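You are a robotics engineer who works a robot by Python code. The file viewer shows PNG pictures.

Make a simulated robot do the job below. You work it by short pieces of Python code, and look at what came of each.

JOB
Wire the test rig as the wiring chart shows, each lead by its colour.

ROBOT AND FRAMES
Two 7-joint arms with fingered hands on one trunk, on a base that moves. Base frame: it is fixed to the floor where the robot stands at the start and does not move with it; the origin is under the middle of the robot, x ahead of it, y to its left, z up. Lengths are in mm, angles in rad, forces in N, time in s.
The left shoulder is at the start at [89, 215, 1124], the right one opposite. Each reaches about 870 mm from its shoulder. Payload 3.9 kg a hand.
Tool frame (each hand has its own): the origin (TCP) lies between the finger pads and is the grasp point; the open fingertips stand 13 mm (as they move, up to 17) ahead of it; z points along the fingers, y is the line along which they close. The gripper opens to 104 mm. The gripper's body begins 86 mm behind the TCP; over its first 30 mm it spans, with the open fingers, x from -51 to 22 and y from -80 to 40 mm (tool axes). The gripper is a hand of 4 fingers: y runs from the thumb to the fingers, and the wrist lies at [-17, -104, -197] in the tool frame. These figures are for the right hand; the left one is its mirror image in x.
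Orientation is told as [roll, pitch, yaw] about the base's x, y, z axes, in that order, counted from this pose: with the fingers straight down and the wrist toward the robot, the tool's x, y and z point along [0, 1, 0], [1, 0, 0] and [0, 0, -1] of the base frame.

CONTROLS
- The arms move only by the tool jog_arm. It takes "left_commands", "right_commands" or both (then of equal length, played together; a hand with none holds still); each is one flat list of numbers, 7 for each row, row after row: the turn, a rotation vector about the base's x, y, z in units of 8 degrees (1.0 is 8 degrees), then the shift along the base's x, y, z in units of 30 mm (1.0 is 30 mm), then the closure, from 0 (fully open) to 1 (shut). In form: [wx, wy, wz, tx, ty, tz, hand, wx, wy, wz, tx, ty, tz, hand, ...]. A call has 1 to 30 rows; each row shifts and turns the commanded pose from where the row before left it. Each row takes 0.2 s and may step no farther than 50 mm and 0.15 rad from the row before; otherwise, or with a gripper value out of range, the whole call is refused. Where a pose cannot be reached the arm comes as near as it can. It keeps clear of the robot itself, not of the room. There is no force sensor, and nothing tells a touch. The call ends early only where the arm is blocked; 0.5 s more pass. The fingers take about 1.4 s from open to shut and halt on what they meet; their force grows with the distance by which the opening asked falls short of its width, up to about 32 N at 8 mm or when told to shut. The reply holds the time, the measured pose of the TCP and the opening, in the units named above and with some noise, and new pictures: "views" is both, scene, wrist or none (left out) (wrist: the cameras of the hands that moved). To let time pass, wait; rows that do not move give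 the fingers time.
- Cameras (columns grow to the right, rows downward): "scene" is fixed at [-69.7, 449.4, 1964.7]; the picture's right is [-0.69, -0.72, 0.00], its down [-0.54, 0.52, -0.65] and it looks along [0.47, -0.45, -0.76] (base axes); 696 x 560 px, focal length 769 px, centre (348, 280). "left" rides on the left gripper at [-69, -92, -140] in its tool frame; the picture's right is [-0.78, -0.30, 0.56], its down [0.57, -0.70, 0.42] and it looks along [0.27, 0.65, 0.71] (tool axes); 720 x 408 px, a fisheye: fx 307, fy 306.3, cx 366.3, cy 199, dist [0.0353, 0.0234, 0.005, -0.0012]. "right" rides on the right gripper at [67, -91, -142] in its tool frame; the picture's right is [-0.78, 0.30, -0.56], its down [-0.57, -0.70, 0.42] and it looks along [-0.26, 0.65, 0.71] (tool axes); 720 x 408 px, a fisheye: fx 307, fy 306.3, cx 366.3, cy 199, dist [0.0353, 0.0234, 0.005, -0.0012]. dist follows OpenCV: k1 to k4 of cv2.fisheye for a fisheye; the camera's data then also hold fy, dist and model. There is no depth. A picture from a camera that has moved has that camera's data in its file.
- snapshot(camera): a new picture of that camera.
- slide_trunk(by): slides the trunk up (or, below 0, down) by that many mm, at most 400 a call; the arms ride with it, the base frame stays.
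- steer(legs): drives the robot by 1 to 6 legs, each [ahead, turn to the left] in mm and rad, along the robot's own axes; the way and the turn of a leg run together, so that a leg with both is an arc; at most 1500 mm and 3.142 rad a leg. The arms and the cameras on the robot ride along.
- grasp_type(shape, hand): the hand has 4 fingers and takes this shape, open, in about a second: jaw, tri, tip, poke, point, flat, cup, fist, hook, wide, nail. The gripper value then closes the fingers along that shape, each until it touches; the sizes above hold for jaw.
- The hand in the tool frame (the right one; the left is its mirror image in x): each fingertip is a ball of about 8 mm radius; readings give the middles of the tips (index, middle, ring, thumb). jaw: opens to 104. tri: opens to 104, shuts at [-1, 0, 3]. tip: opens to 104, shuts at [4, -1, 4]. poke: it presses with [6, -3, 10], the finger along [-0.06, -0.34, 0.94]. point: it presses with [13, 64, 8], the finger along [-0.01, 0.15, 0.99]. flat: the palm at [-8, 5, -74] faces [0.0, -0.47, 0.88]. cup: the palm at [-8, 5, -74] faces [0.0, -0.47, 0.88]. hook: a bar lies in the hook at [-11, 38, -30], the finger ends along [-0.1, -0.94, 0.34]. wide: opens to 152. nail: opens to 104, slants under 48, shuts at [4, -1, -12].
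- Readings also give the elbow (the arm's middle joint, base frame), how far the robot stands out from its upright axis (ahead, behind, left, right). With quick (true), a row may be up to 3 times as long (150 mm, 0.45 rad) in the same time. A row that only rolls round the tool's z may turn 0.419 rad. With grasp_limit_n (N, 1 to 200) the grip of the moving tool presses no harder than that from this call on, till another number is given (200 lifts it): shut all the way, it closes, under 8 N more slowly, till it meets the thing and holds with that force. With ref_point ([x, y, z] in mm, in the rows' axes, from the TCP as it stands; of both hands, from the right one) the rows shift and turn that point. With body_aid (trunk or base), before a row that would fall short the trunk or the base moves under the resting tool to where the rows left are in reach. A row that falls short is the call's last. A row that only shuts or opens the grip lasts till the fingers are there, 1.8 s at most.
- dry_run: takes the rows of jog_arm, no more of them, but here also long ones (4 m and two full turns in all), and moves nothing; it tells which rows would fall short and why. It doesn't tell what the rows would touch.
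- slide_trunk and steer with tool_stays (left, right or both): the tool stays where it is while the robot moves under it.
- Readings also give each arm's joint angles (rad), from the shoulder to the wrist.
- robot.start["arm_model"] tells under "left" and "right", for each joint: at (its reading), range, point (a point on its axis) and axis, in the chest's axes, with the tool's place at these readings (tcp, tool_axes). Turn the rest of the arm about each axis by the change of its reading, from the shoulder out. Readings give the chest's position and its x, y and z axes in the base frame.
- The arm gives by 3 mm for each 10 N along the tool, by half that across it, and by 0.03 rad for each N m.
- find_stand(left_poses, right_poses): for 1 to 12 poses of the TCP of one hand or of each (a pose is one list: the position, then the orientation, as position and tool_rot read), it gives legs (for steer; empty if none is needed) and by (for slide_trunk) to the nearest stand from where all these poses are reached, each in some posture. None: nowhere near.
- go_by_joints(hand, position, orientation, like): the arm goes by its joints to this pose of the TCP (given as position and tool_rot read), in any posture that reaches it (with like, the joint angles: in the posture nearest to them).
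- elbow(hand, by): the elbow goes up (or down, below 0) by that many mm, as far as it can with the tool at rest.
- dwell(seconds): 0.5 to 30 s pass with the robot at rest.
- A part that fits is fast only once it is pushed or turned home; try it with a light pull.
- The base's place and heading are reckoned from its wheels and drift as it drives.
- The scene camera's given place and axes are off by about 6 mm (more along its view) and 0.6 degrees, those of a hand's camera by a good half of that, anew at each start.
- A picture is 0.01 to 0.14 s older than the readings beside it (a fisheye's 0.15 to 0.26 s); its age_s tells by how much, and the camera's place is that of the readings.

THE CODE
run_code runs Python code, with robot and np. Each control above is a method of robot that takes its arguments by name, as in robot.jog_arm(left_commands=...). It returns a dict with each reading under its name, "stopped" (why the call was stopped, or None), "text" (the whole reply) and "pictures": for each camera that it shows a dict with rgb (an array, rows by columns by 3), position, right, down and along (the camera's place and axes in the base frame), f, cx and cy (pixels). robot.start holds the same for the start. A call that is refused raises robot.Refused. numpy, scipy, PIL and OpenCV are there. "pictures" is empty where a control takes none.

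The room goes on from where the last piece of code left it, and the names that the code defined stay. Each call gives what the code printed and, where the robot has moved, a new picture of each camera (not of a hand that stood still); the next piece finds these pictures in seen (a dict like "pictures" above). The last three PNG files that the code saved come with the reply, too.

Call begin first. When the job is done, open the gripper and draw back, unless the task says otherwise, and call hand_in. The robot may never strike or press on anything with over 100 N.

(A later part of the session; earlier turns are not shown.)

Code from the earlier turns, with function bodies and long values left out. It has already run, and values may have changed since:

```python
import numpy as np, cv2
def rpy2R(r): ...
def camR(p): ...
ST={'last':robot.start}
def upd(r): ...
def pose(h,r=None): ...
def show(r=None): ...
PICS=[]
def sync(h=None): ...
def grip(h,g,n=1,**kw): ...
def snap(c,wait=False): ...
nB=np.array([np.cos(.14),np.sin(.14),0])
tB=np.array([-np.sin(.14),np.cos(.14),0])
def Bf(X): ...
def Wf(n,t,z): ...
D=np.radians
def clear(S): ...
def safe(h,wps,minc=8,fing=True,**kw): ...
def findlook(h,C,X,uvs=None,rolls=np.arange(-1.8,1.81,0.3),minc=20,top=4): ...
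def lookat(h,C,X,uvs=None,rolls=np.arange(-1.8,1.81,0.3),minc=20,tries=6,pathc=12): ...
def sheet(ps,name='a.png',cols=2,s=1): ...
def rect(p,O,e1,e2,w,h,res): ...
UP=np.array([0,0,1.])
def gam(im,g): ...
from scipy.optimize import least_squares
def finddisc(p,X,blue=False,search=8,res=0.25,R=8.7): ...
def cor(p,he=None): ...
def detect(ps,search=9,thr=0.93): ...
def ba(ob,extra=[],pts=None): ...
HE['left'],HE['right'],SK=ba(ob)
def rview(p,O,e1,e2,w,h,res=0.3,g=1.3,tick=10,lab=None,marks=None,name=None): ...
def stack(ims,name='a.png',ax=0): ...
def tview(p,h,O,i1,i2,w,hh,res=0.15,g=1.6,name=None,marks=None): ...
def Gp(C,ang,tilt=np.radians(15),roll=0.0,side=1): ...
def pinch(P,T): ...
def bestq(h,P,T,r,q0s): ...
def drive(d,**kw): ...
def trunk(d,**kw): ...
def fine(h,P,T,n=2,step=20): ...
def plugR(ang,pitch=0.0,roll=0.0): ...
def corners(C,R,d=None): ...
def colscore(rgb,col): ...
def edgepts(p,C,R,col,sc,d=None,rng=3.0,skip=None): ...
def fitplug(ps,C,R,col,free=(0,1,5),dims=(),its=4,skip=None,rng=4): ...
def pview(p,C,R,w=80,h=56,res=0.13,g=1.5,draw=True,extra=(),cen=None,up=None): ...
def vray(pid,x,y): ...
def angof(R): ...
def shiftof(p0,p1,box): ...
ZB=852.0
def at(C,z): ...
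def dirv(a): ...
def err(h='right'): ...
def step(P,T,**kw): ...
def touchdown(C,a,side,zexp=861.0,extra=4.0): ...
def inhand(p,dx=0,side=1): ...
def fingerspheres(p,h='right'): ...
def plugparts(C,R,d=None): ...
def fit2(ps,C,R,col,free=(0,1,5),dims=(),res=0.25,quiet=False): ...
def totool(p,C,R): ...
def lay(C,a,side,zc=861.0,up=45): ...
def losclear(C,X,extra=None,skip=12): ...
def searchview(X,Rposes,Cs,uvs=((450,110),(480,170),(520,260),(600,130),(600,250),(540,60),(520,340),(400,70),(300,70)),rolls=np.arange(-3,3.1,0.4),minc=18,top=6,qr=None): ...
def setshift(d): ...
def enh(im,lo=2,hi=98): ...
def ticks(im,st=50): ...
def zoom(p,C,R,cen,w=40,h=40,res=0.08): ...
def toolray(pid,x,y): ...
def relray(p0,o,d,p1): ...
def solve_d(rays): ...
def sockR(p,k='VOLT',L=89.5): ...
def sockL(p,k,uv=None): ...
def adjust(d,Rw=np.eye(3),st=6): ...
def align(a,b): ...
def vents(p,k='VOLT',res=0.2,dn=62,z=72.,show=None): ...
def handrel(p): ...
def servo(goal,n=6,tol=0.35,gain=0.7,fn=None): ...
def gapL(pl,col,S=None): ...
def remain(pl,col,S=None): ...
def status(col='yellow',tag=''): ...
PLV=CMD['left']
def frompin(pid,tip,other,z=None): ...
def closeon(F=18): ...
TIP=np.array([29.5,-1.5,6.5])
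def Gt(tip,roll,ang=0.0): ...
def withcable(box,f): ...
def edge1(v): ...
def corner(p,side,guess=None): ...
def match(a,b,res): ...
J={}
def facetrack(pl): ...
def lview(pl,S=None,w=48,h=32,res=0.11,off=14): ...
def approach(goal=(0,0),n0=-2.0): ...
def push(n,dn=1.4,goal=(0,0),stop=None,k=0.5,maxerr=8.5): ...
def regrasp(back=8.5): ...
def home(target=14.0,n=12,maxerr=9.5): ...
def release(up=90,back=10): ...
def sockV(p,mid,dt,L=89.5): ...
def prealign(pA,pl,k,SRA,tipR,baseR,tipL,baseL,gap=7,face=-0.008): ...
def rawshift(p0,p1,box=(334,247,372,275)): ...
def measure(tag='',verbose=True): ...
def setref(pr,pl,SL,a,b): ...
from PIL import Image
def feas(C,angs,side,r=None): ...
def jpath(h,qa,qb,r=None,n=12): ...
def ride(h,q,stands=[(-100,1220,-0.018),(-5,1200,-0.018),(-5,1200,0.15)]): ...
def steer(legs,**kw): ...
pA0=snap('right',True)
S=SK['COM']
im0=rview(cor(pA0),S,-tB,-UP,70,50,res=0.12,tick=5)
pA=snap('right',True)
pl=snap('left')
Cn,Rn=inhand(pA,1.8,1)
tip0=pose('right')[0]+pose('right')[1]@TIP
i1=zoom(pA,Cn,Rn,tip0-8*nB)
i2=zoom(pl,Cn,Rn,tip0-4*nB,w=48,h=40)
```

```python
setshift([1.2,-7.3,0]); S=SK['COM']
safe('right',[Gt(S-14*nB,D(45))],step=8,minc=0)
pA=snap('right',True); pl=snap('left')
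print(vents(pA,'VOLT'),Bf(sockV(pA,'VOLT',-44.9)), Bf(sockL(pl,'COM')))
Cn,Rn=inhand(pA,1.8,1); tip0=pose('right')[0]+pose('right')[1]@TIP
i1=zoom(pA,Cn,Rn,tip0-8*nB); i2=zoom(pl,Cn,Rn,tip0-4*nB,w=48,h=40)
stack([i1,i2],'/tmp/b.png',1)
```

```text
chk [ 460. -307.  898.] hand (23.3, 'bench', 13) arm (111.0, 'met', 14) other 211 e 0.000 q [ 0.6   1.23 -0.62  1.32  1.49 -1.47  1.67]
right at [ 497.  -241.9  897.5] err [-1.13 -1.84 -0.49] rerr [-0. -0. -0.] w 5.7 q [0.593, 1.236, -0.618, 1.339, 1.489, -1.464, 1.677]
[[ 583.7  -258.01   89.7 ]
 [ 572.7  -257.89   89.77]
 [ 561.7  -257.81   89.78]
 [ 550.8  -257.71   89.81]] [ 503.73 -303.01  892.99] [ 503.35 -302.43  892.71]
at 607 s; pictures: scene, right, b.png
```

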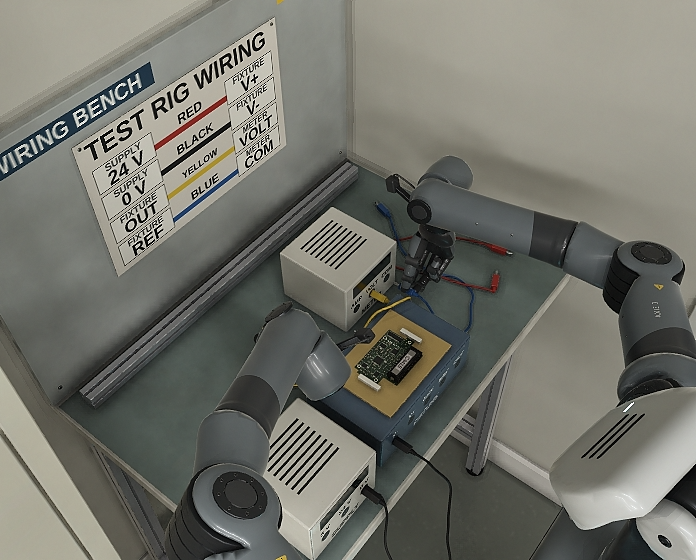

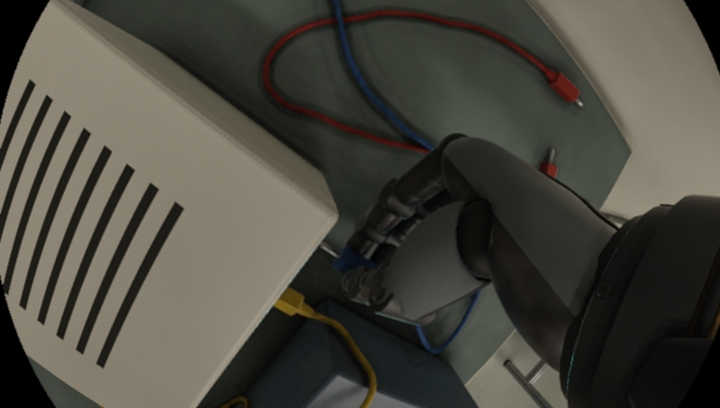

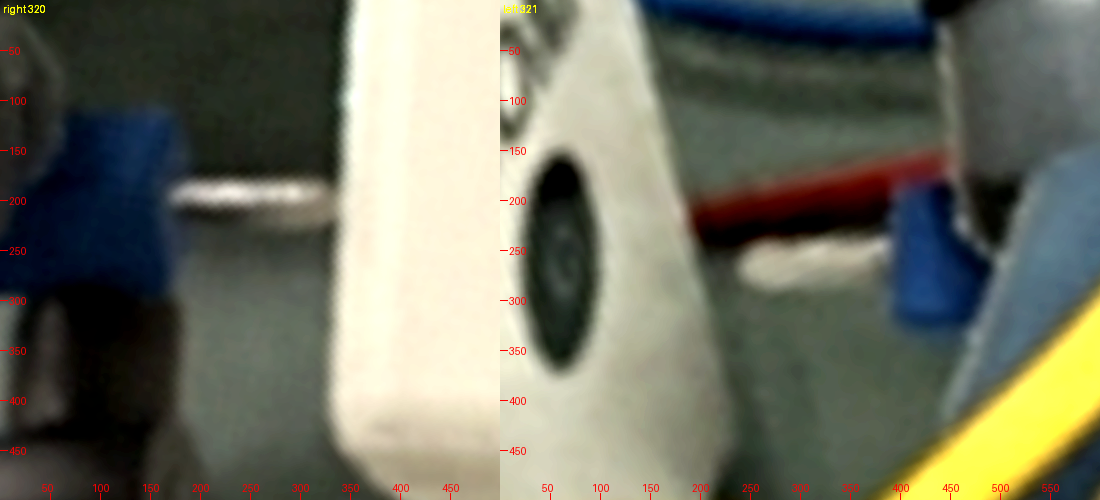

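```python
def carry(id0,xy,id1):
    uv=np.array(vray(id0,*xy)[1:],float)
    return tuple(least_squares(lambda z: np.array(vray(id1,*z)[1:],float)-uv,np.array(xy,float)).x)
print(pA['id'],pl['id'])
tipR=carry('right318' if isinstance(pA['id'],str) else 318,(338,221),pA['id']); baseR=carry('right318' if isinstance(pA['id'],str) else 318,(155,219),pA['id']); print(tipR,baseR)
J.clear(); J['sockR']=lambda p: sockV(p,'VOLT',-44.9)
SRA=J['sockR'](pA)
```

```text
320 321
(np.float64(353.1726403717612), np.float64(202.08101294741022)) (np.float64(172.40898319799746), np.float64(200.4820460282604))
at 607 s; pictures: none, as the robot has not moved
```

```python
prealign(pA,pl,'COM',SRA,tipR,baseR,(238,265),(400,258))
pr=snap('right',True); pl=snap('left'); SL=sockL(pl,'COM'); print(Bf(SL),Bf(J['sockR'](pr)))
im=lview(pl,SL,res=0.08,h=40); stack([im],'/tmp/a.png')
```

```text
tip [-15.56   1.98   0.85] [0.18, 0.18] dir [ 1.   -0.   -0.05] in tool [29.89 -3.13  8.36]
[ 503.62 -302.2   892.56] [ 503.57 -302.04  892.36]
at 609 s; pictures: scene, right, a.png
```

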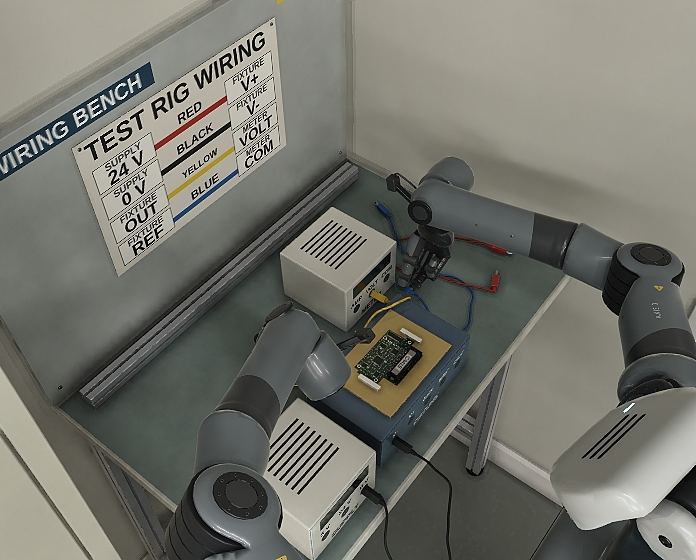

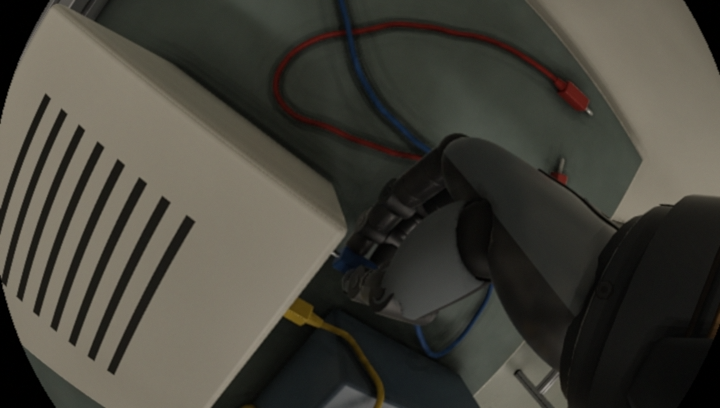

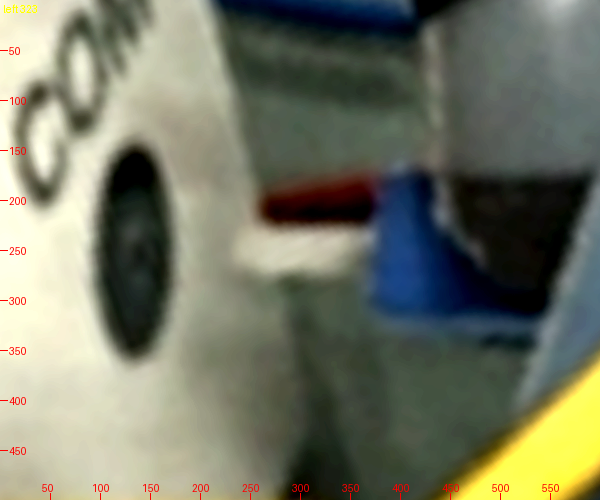

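```python
J['F']=Wf(-24,8,6); J['Fw']=(13,15)
setref(pr,pl,SL,relray(pA,*toolray(pA['id'],*tipR)[:2],pr),vray(pl['id'],233,250))
approach()
pl2=snap('left'); stack([lview(pl2,SL,res=0.08,h=40)],'/tmp/a.png')
```

```text
tip from socket [-7.96 -0.35 -0.32] res [ 0.07 -0.18  0.01  0.33]
a0 hand [-7.9 -0.3 -0.4] zR -0.4 plug n -7.9 (0.98) err [-0.1 -1.2 -1.2]
a1 hand [-3.9  0.1 -0.5] zR -1.1 plug n -3.9 (0.74 BAD) err [-0.7 -0.6 -0.5]
a2 hand [-2.4 -0.3  1.1] zR -0.5 plug n -2.4 (0.73 BAD) err [-0.9 -1.3 -0.5]
a3 hand [-2.3 -0.1  0.7] zR -1.1 plug n -2.3 (0.72 BAD) err [-1.3 -1.3 -0.1]
a4 hand [-1.5 -0.  -0.6] zR -1.9 plug n -1.5 (0.71 BAD) err [-0.3 -1.3 -0.4]
a5 hand [-1.5 -0.1 -0.6] zR -1.9 plug n -1.5 (0.71 BAD) err [ 0.1 -1.4 -0.7]
a6 hand [-2.   0.2  0.2] zR -0.7 plug n -2.0 (0.71 BAD) err [-0.3 -1.  -1.7]
at 616 s; pictures: scene, right, a.png
```

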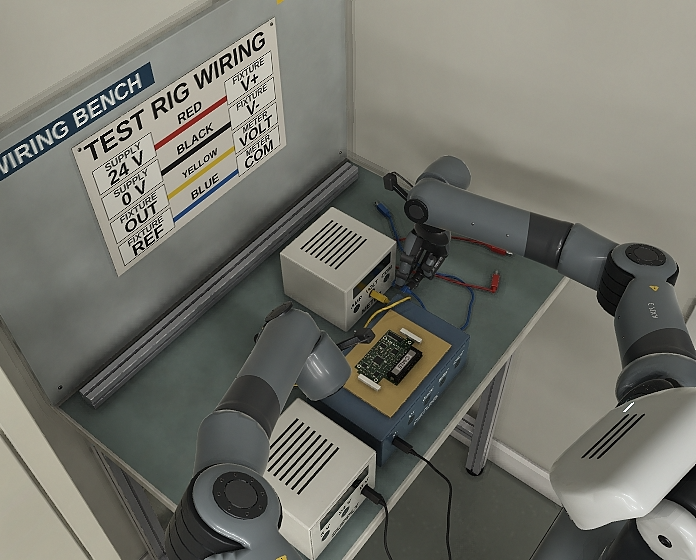

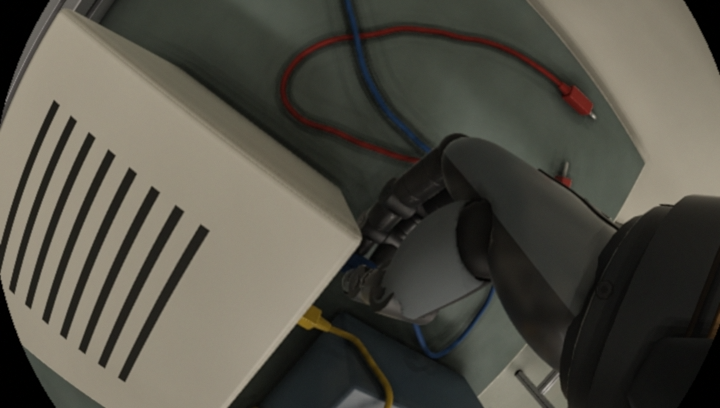

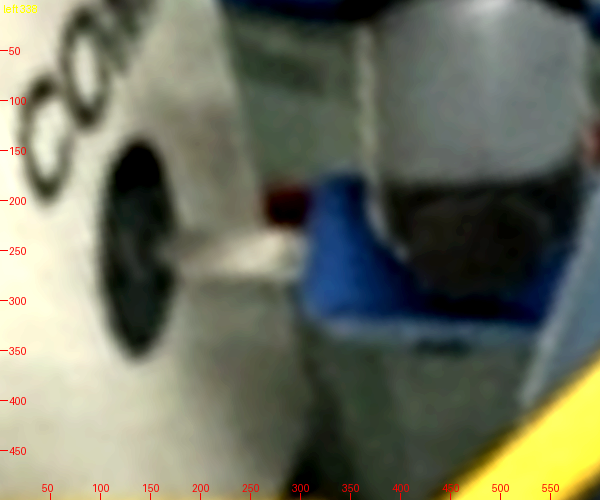

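```python
pr=snap('right',True); pl=pl2; SL=sockL(pl,'COM')
lview(pl,SL,res=0.08,h=40)
J['F']=Wf(-25,8,6); J['Fw']=(13,14)
setref(pr,pl,SL,relray(pA,*toolray(pA['id'],*tipR)[:2],pr),vray(pl['id'],165,257))
approach()
pl2=snap('left'); stack([lview(pl2,SL,res=0.08,h=40)],'/tmp/a.png')
```

```text
tip from socket [-2.13  0.1  -0.7 ] res [ 0.09 -0.21  0.01  0.38]
a0 hand [-2.1  0.1 -0.6] zR -0.7 plug n -1.8 (0.98) err [-0.3 -0.9 -1.7]
a1 hand [-2.1  0.1 -0.5] zR -0.7 plug n -1.7 (0.96) err [-0.4 -0.8 -2.1]
a2 hand [-2.   0.3  0.4] zR -0.3 plug n -1.6 (0.97) err [-0.3 -0.9 -1.8]
at 619 s; pictures: scene, a.png
```

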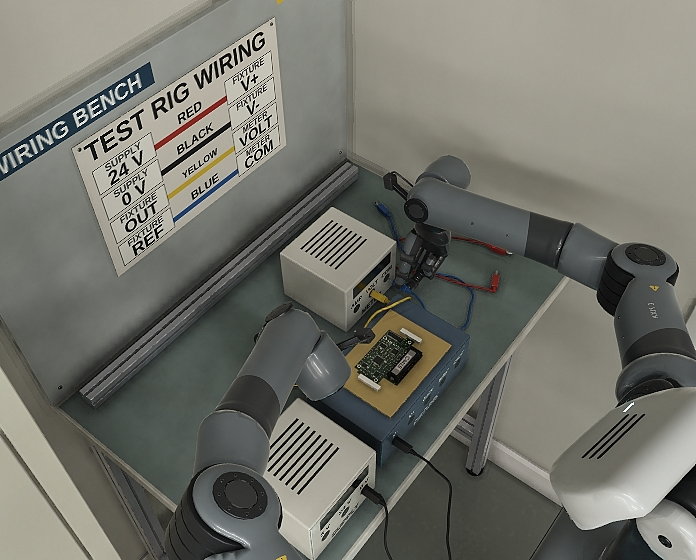

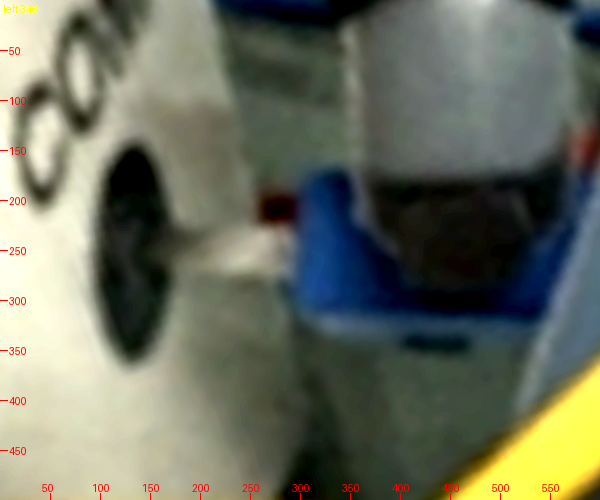

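```python
push(4,maxerr=3.5)
if J['plugn']>1.8: push(7,stop=7.0,maxerr=5.5)
pl2=snap('left'); stack([lview(pl2,SL,res=0.08,h=40)],'/tmp/a.png')
```

```text
p0 hand [-0.8  0.7  0.5] zR -0.6 plug n -0.6 (0.97) err [ 0.5 -0.8 -0.9]
p1 hand [ 0.5 -0.1  0.1] zR -0.7 plug n 0.7 (0.97) err [-0.5 -0.8 -0.7]
p2 hand [ 2.   0.1 -0. ] zR -0.8 plug n 1.9 (0.96) err [-0.3 -1.5 -0.1]
p3 hand [ 2.9  0.1 -0.2] zR -0.8 plug n 2.7 (0.96) err [-1.1  0.1 -1.7]
p0 hand [ 3.5  0.1 -0.2] zR -0.9 plug n 3.1 (0.97) err [-2.  -0.6 -1.9]
p1 hand [4.4 0.2 0.3] zR -0.6 plug n 3.9 (0.95) err [-2.5 -1.2 -0.3]
p2 hand [4.9 0.3 0. ] zR -1.0 plug n 4.3 (0.97) err [-3.4 -1.  -0.6]
p3 hand [6.7 0.4 0.3] zR -0.2 plug n 7.2 (0.97) err [-2.   1.  -0.3]
at 626 s; pictures: scene, right, a.png
```

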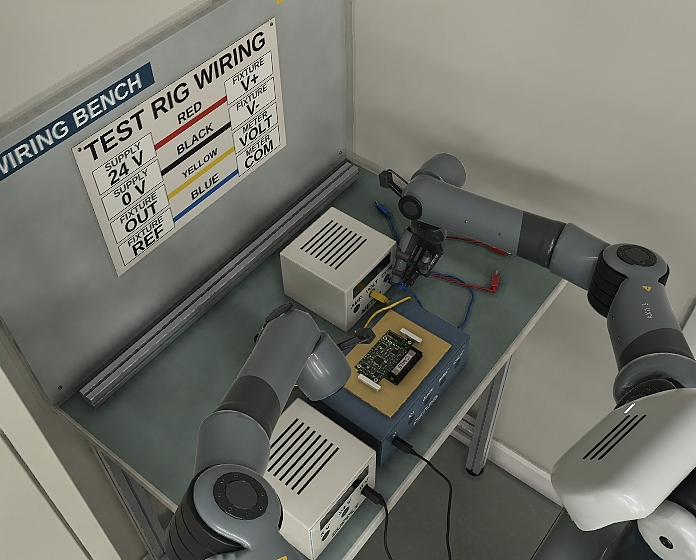

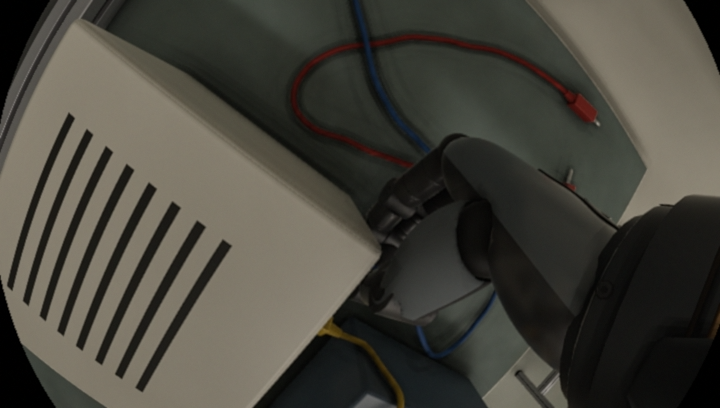

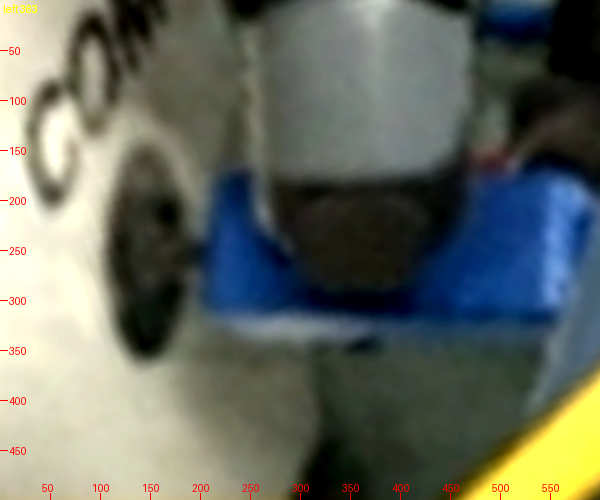

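```python
regrasp()
pl2=snap('left'); stack([lview(pl2,SL,res=0.08,h=40)],'/tmp/a.png')
```

```text
eased hand [6.5 0.5 0.3] zR -0.2 plug n 7.3 (0.95) err [-0.8  1.1 -0.3]
right grip 1.0 w 6.1 tips [[7.3, 9.3, 3.5], [-11.6, 9.7, 4.5], [-30.1, -4.8, -63.7], [0.1, -13.3, 3.4]]
right grip 0.81 w 17.5 tips [[7.9, 18.4, 3.5], [-11.1, 17.8, 4.2], [-29.6, -7.2, -54.7], [0.4, -18.8, 2.8]]
open [-0.7  2.7 -2.1]
open [-1.   3.  -1.9]
right grip 1.0 w 4.9 tips [[7.3, 10.3, 4.7], [-10.5, 9.3, 3.5], [-30.4, -6.8, -56.8], [-0.2, -13.4, 3.4]]
right grip 1.0 w 2.9 tips [[8.8, 10.2, 4.3], [-11.0, 8.7, 4.3], [-30.1, -5.3, -63.0], [-1.2, -12.5, 3.5]]
regripped; plug is ahead of the hand reading by 8.7 [-2.3  2.3 -0.8]
at 635 s; pictures: scene, right, a.png
```

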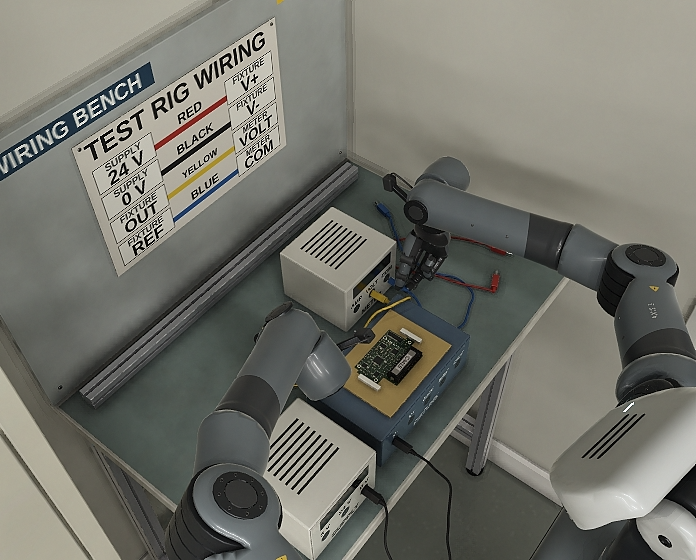

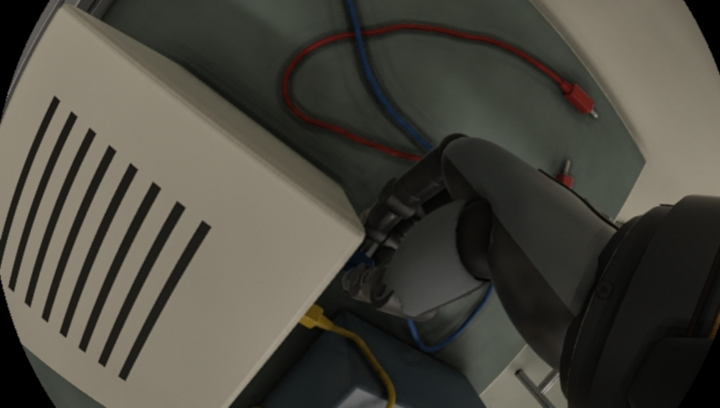

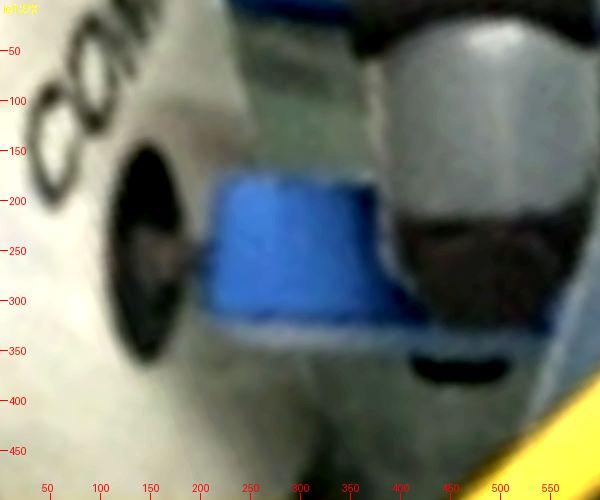

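```python
ok=home(); print(ok)
pl2=snap('left'); stack([lview(pl2,SL,res=0.08,h=40)],'/tmp/a.png')
```

```text
h0 hand [-2.   2.2 -0.9] zR -1.7 plug n -2.2 (0.98) err [-1.2 -1.  -1.8]
h1 hand [-1.4  1.4 -1.2] zR -2.2 plug n -2.2 (0.98) err [-3.2 -1.5 -1.6]
h2 hand [-1.3  1.8 -1.2] zR -2.4 plug n -2.0 (0.98) err [-4.7 -2.3 -1.9]
h3 hand [-1.1  1.8 -1.1] zR -2.6 plug n -2.0 (0.98) err [-5.8 -1.8 -2.1]
h4 hand [-1.   1.8 -1. ] zR -2.3 plug n -1.7 (0.97) err [-6.3 -2.1 -1.6]
h5 hand [-0.3  1.8 -0.8] zR -2.5 plug n -1.4 (0.99) err [-7.3 -1.6 -1.6]
h6 hand [-0.1  1.7 -0.9] zR -2.2 plug n -1.0 (0.99) err [-8.3 -3.1 -3.1]
h7 hand [ 0.7  1.5 -0.7] zR -2.3 plug n -0.5 (0.98) err [-9.4 -2.7 -1.8]
h8 hand [ 1.6  1.1 -0.9] zR -2.1 plug n 0.3 (0.98) err [-9.4 -4.3 -1.9]
h9 hand [ 2.   1.4 -0.3] zR -1.9 plug n 0.6 (0.98) err [-10.5  -4.7  -1.6]
push limit at 9.3
False
at 644 s; pictures: scene, right, a.png
```

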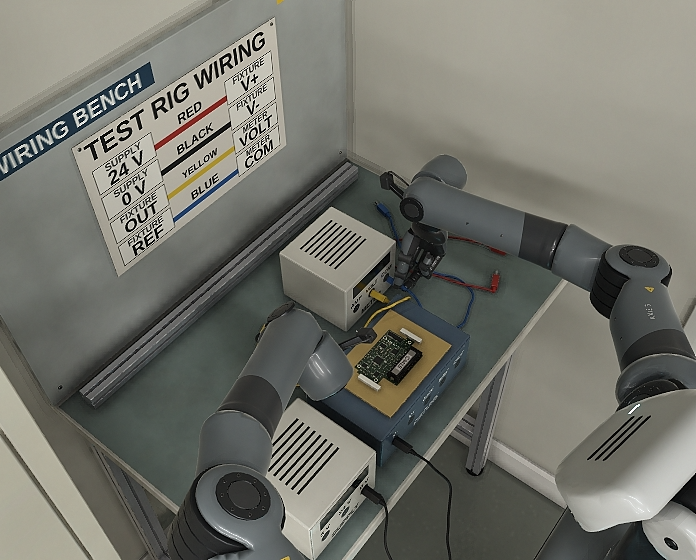

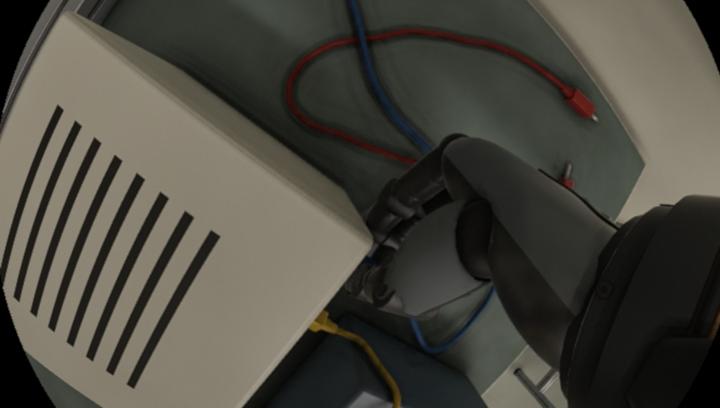

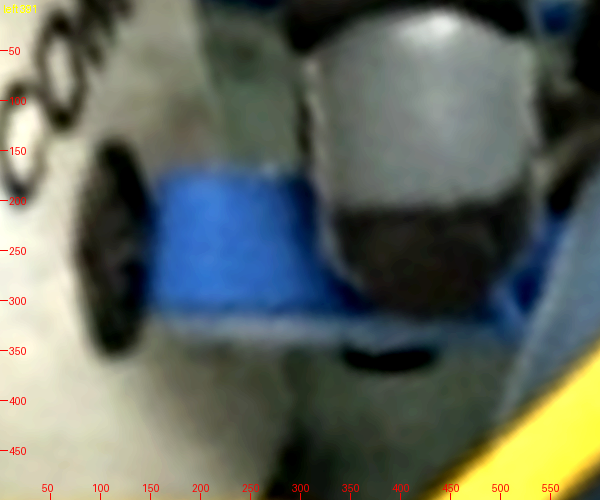

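```python
f=J['e0']-Bf(err())[0]; print(f,Bf(err()))
adjust(Wf(-f+1,-3.0,0),st=3); measure('relaxed')
ps=snap('scene')
print(type(PICS),len(PICS))
pl2=snap('left'); i2=lview(pl2,SL,res=0.08,h=40); print(Bf(sockV(snap('right',True),'VOLT',-44.9)), ST['last']['robot x, y, heading'],ST['last']['chest position'])
stack([i2],'/tmp/a.png')
ids=[k for k in (PICS.keys() if isinstance(PICS,dict) else range(len(PICS))) if PICS[k].get('cam',PICS[k].get('name'))=='scene']; print(ids[-8:], [k for k in PICS[ids[-1]].keys()] if ids else list(pl2.keys()))
```

```text
10.20991970721424 [-10.51  -4.67  -1.59]
relaxed hand [ 0.8  0.9 -0.2] zR -0.8 plug n 0.2 (0.97) err [-1.5 -1.2 -2.2]
<class 'list'> 395
[ 504.84 -301.56  893.14] [-127.1, 142.2, 0.129] [-125.9, 140.0, 1218.4]
[155, 156, 157, 159, 162, 164, 166, 394] ['position', 'right', 'down', 'along', 'f', 'cx', 'cy', 'age_s', 'rgb', 'cam', 'left_pose', 'left_tips', 'left_q', 'right_pose', 'right_tips', 'right_q', 'base', 'id']
at 646 s; pictures: scene, a.png
```

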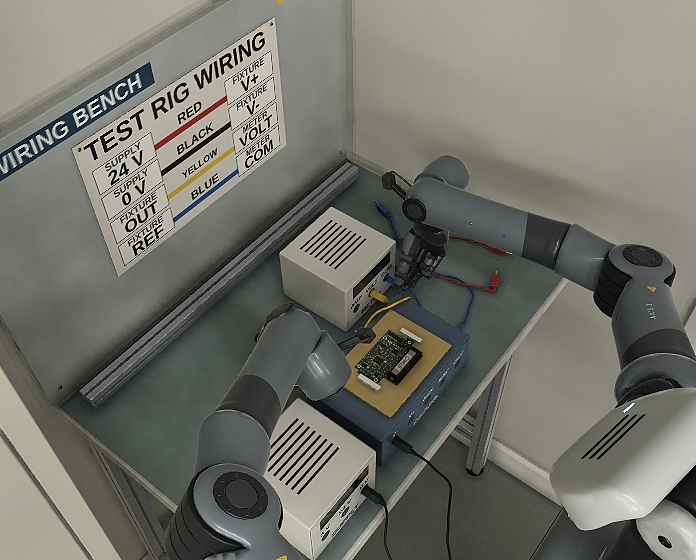

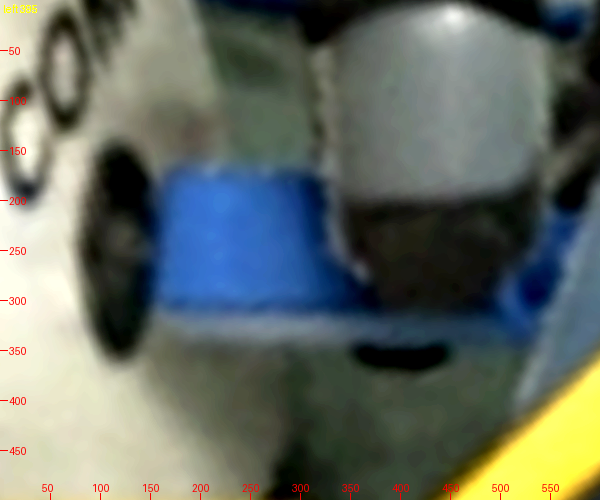

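```python
import cv2
def scshift(a,b,box):
    x0,y0,x1,y1=box; A=a[y0:y1,x0:x1].astype(np.float32).mean(2); B=b[y0:y1,x0:x1].astype(np.float32).mean(2)
    W=np.eye(2,3,dtype=np.float32); cc,W=cv2.findTransformECC(A,B,W,cv2.MOTION_TRANSLATION,(3,100,1e-5),None,3); return W[:,2].round(2),round(cc,3)
s0=robot.start['pictures']['scene']['rgb']
for nm,box in [('meter',(295,215,372,275)),('chart',(100,100,250,200)),('supply',(250,430,260+5,500))]:
    try: print(nm,scshift(s0,ps['rgb'],box),scshift(PICS[166]['rgb'],ps['rgb'],box))
    except Exception as e: print(nm,'x')
stack([Image.fromarray(s0[190:350,260:430]).resize((680,640),Image.LANCZOS),Image.fromarray(ps['rgb'][190:350,260:430]).resize((680,640),Image.LANCZOS)],'/tmp/a.png',1)
```

```text
meter (array([-0.47, -0.28], dtype=float32), 0.949) (array([-0.47, -0.24], dtype=float32), 0.968)
chart (array([0.01, 0.03], dtype=float32), 0.911) (array([ 0.01, -0.  ], dtype=float32), 0.999)
supply x
at 646 s; pictures: a.png
```

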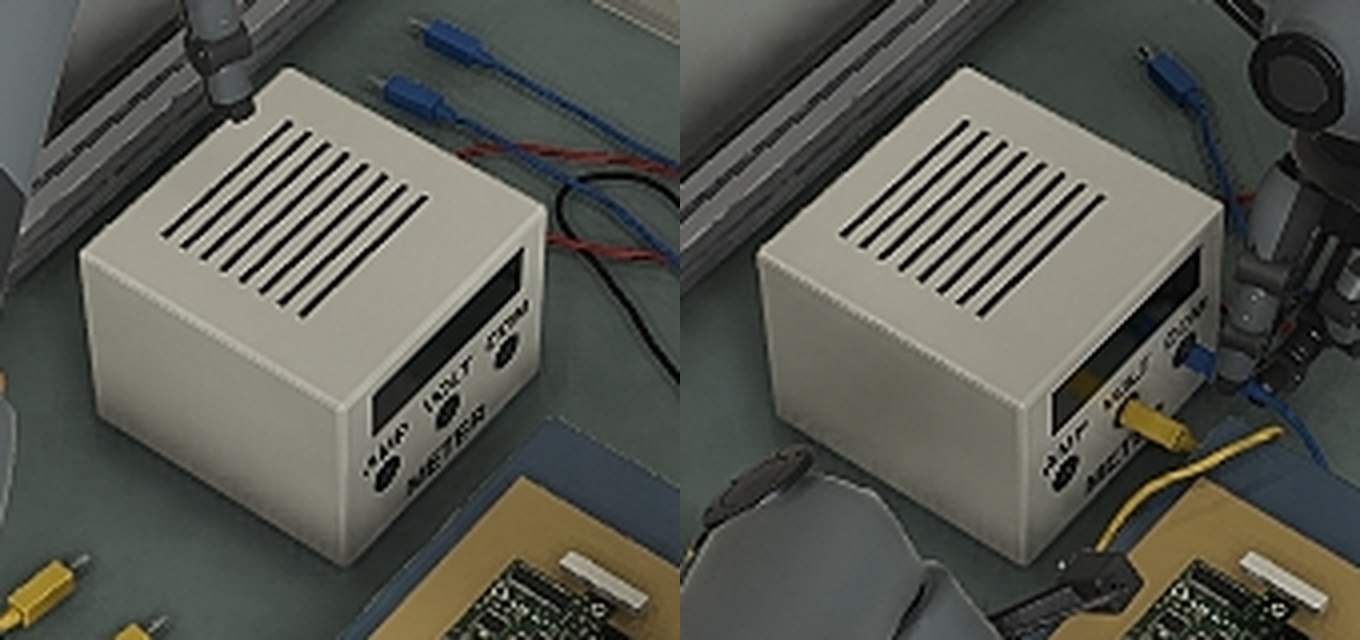

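```python
def regrasp2(dv,F=18):
    r0=measure('eased'); depth=J['plugn']+J.get('gain',0)
    grip('right',1.0,grasp_limit_n=3); grip('right',0.81,grasp_limit_n=200)
    adjust(dv); goal=r0+Bf(dv)
    for i in range(3):
        pr=snap('right',True); c=cor(pr); d=Bf(c['position']+camR(c)@J['tipc']-J['sockR'](pr)); e=goal-d; e[2]=0; print('open',d.round(1))
        if np.abs(e).max()<0.6: break
        adjust(Wf(*(0.8*e)))
    plo=snap('left'); J['open']=lview(plo,facetrack(plo),res=0.08,h=40)
    grip('right',1.0,n=2,grasp_limit_n=5); grip('right',1.0,n=2,grasp_limit_n=F)
    pr=snap('right',True); pl=snap('left'); c=cor(pr); d=Bf(c['position']+camR(c)@J['tipc']-J['sockR'](pr)); S1=facetrack(pl)
    J.update(pl=pl,SL=S1,d0=np.array([d[0],d[1],goal[2]])); J['last']=(pr,pl,S1); J['gain']=depth-d[0]; J['goal']=J['d0'][1:].copy(); J['e0']=Bf(err())[0]; print('regripped; gain %.1f'%J['gain'],J['d0'].round(1),Bf(err()))
regrasp2(Wf(5.5,0.8,-0.3))
pl2=snap('left'); stack([J['open'],lview(pl2,J['SL'],res=0.08,h=40)],'/tmp/a.png',1)
```

```text
eased hand [ 0.9  0.9 -0.3] zR -0.9 plug n 0.4 (0.97) err [-1.5 -1.2 -2.3]
right grip 1.0 w 0.7 tips [[7.1, 11.3, 5.2], [-11.0, 8.7, 4.3], [-29.7, -4.0, -64.1], [-1.0, -12.0, 2.7]]
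right grip 0.81 w 18.4 tips [[8.4, 16.5, 3.6], [-10.7, 18.5, 4.0], [-29.8, -6.9, -53.3], [-0.2, -18.4, 3.3]]
open [ 7.2  2.1 -1.1]
open [ 6.6  1.2 -0.2]
right grip 1.0 w 8.1 tips [[7.8, 11.4, 3.6], [-12.1, 11.6, 4.1], [-30.4, -7.3, -60.1], [-0.3, -13.3, 2.6]]
right grip 1.0 w 5.1 tips [[7.9, 10.7, 3.8], [-12.1, 11.6, 4.1], [-30.0, -4.9, -63.5], [0.1, -12.5, 3.5]]
regripped; gain 2.4 [ 6.7  1.6 -0.6] [-2.03 -0.14 -0.59]
at 653 s; pictures: scene, right, a.png
```

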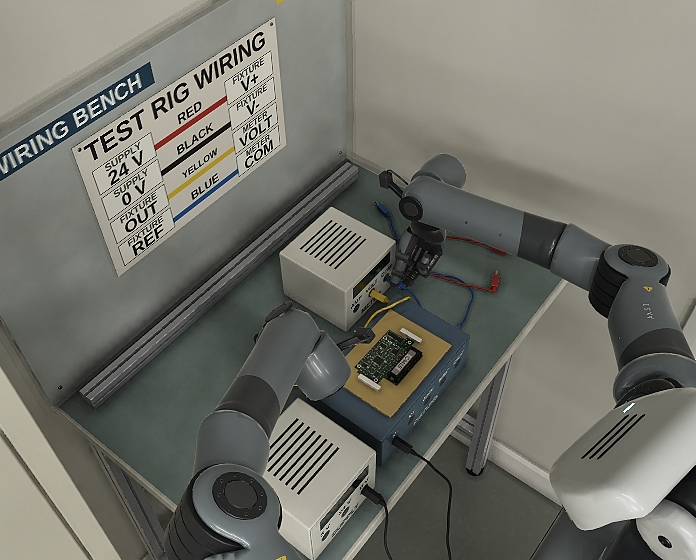

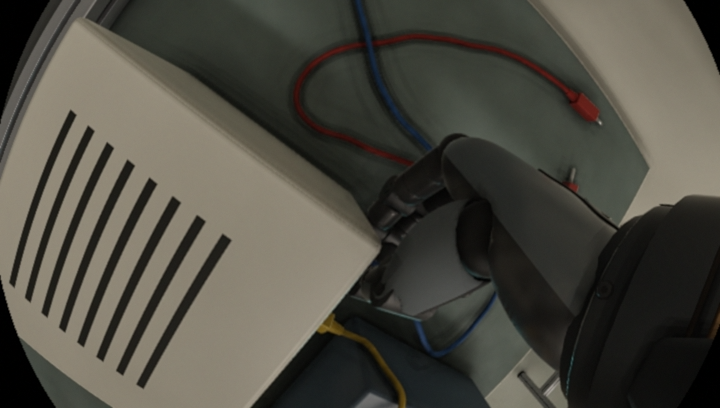

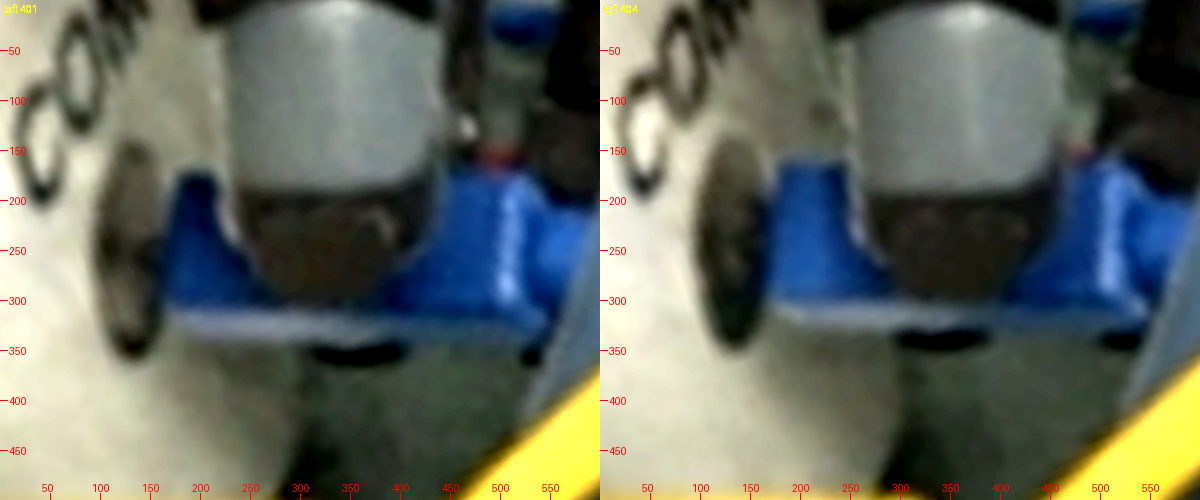

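```python
ok=home(n=9,maxerr=7.0); print(ok)
pl2=snap('left'); stack([lview(pl2,facetrack(pl2),res=0.08,h=40)],'/tmp/a.png')
```

```text
h0 hand [ 7.1  1.2 -0.8] zR 0.0 plug n 6.8 (0.98) err [-3.1 -0.5 -0.7]
h1 hand [ 7.5  1.1 -0.9] zR -0.2 plug n 6.8 (0.97) err [-2.4 -1.5 -1.3]
h2 hand [ 7.7  1.4 -0.8] zR -0.4 plug n 7.0 (0.98) err [-3.7 -2.2 -1.4]
h3 hand [ 7.9  1.1 -0.6] zR -0.2 plug n 7.1 (0.98) err [-4.9 -1.9 -1.3]
h4 hand [ 8.4  1.5 -0.5] zR -0.8 plug n 7.7 (0.97) err [-7.1 -3.7 -0.3]
h5 hand [11.   2.3 -0.4] zR -0.4 plug n 11.6 (0.87) err [-4.2 -2.3  0.6]
h6 hand [11.8  2.  -0.4] zR -0.5 plug n 12.2 (0.84) err [-5.5 -2.8 -1.4]
h7 hand [12.   1.9 -0.4] zR -0.6 plug n 12.5 (0.85) err [-6.8 -2.6 -1.4]
h8 hand [12.3  2.   0.8] zR -0.6 plug n 12.3 (0.78 BAD) err [-7.5 -2.4 -0.2]
bottomed at 14.7, push 5.5
True
at 662 s; pictures: scene, right, a.png
```

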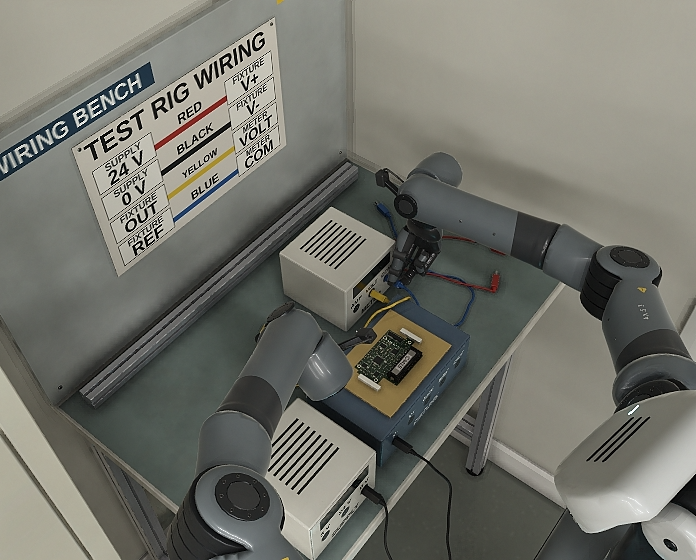

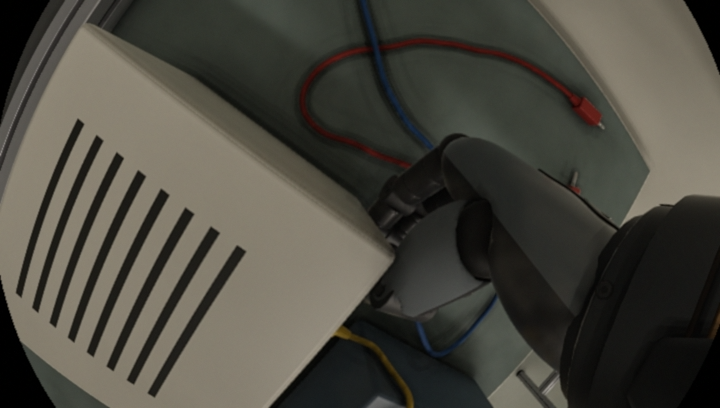

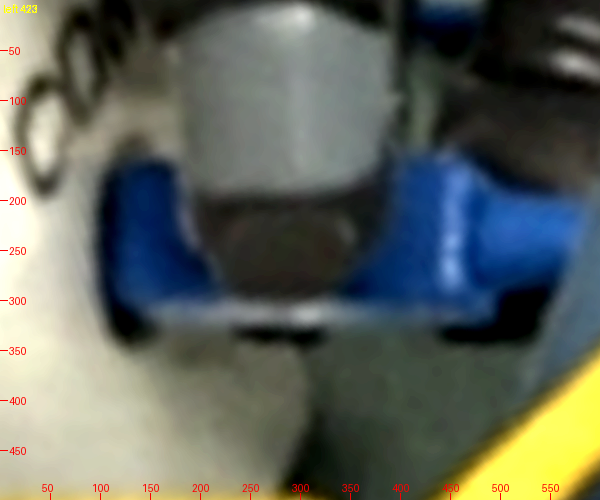

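```python
J['e0']=-0.3
release()
pl2=snap('left'); Image.fromarray(pl2['rgb'][0:204,540:720]).resize((720,816),Image.LANCZOS).save('/tmp/l.png')
```

```text
relaxed hand [11.3  2.2 -0.3] zR -0.3 plug n 11.8 (0.83) err [-2.2 -2.3 -0.3]
pull hand [10.7  2.8 -0.2] zR 0.0 plug n 11.8 (0.87) err [ 0.  -2.2  0.3]
right grip 1.0 w 5.6 tips [[7.6, 11.0, 3.5], [-10.7, 10.9, 3.8], [-29.9, -4.0, -65.4], [0.2, -12.5, 3.3]]
right grip 0.79 w 26.1 tips [[9.0, 20.3, 3.0], [-10.6, 18.2, 2.8], [-30.3, -7.5, -53.6], [0.6, -19.0, 2.5]]
at 671 s; pictures: scene, right, l.png
```

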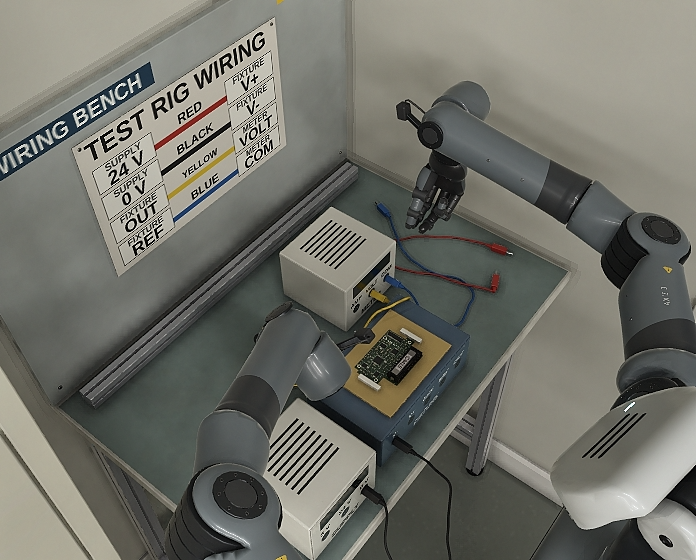

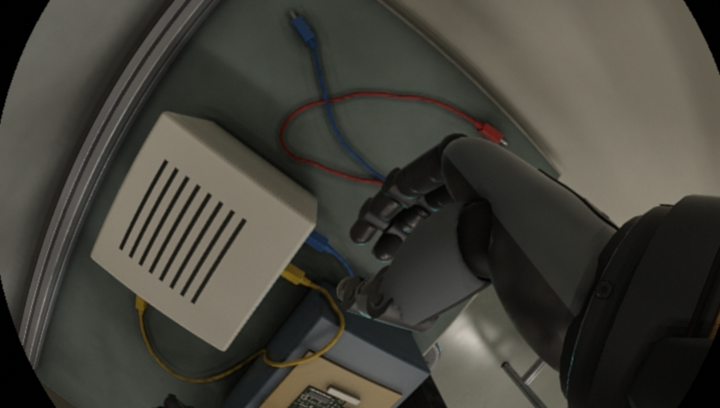

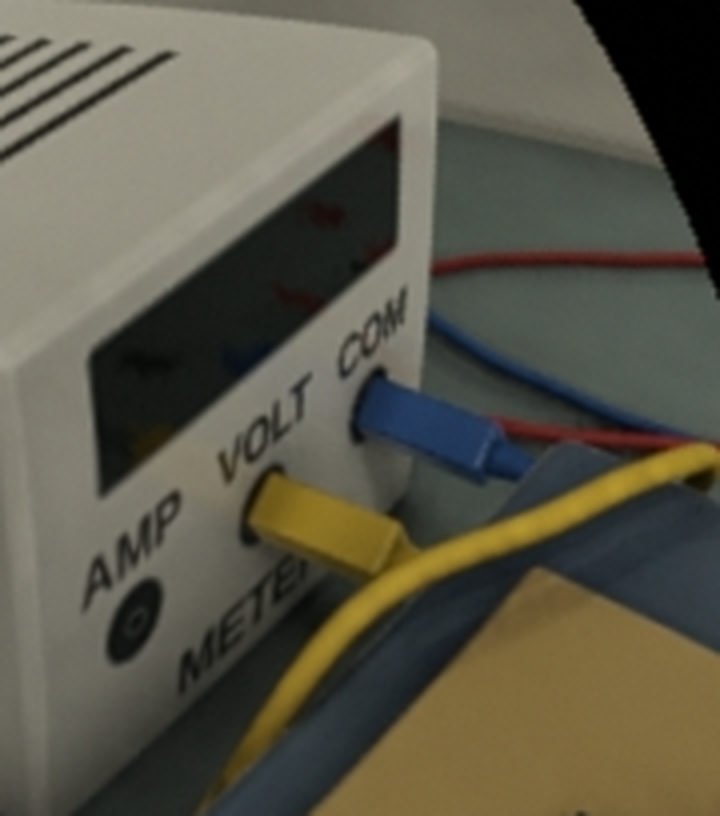

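```python
safe('left',[(Wf(470,-40,1050),PLV[1]),(Wf(380,10,1100),rpy2R([0,-0.3,-0.4])),(Wf(305,25,1120),rpy2R([0,-0.5,-0.7]))],minc=18)
safe('right',[Gp(Wf(370,-400,1030),0.0,0,0),Gp(Wf(300,-420,1010),0.0,0,0)])
p=snap('right',True)
rview(cor(p),Wf(470,-420,ZB+3),-tB,-nB,320,420,res=0.36,name='/tmp/a.png')
```

```text
chk [ 470.  -40. 1050.] hand (29.5, 'fix', 16) arm (26.9, 'cab', 6) other 237 e 0.000 q [ 1.93  0.42 -1.68  1.4  -1.96  0.87 -1.58]
chk [ 380.   10. 1100.] hand (104.7, 'sup', 16) arm (29.2, 'cab', 6) other 190 e 0.000 q [ 2.11  0.72 -1.69  1.92 -2.07  0.85 -1.64]
chk [ 305.   25. 1120.] hand (136.8, 'sup', 16) arm (58.6, 'cab', 8) other 183 e 0.000 q [ 2.08  0.95 -1.62  2.31 -2.45  0.75 -1.47]
left at [ 298.8   67.6 1120.9] err [0.27 0.28 0.9 ] rerr [-0. -0. -0.] w 0.0 q [2.087, 0.951, -1.62, 2.313, -2.456, 0.744, -1.464]
chk [ 371. -400. 1033.] hand (49.1, 'met', 19) arm (137.0, 'wall', 14) other 194 e 0.000 q [ 0.44  1.78 -0.62  1.97  1.11 -1.59  2.04]
chk [ 301. -420. 1013.] hand (113.3, 'wall', 11) arm (166.4, 'wall', 4) other 218 e 0.000 q [ 0.28  2.16 -0.73  2.16  1.23 -1.22  2.15]
right at [ 353.8 -376.  1014.2] err [-2.76 -2.1   0.9 ] rerr [-0. -0. -0.] w 20.2 q [0.321, 2.159, -0.778, 2.166, 1.223, -1.22, 2.149]
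at 677 s; pictures: scene, right, left, a.png
```

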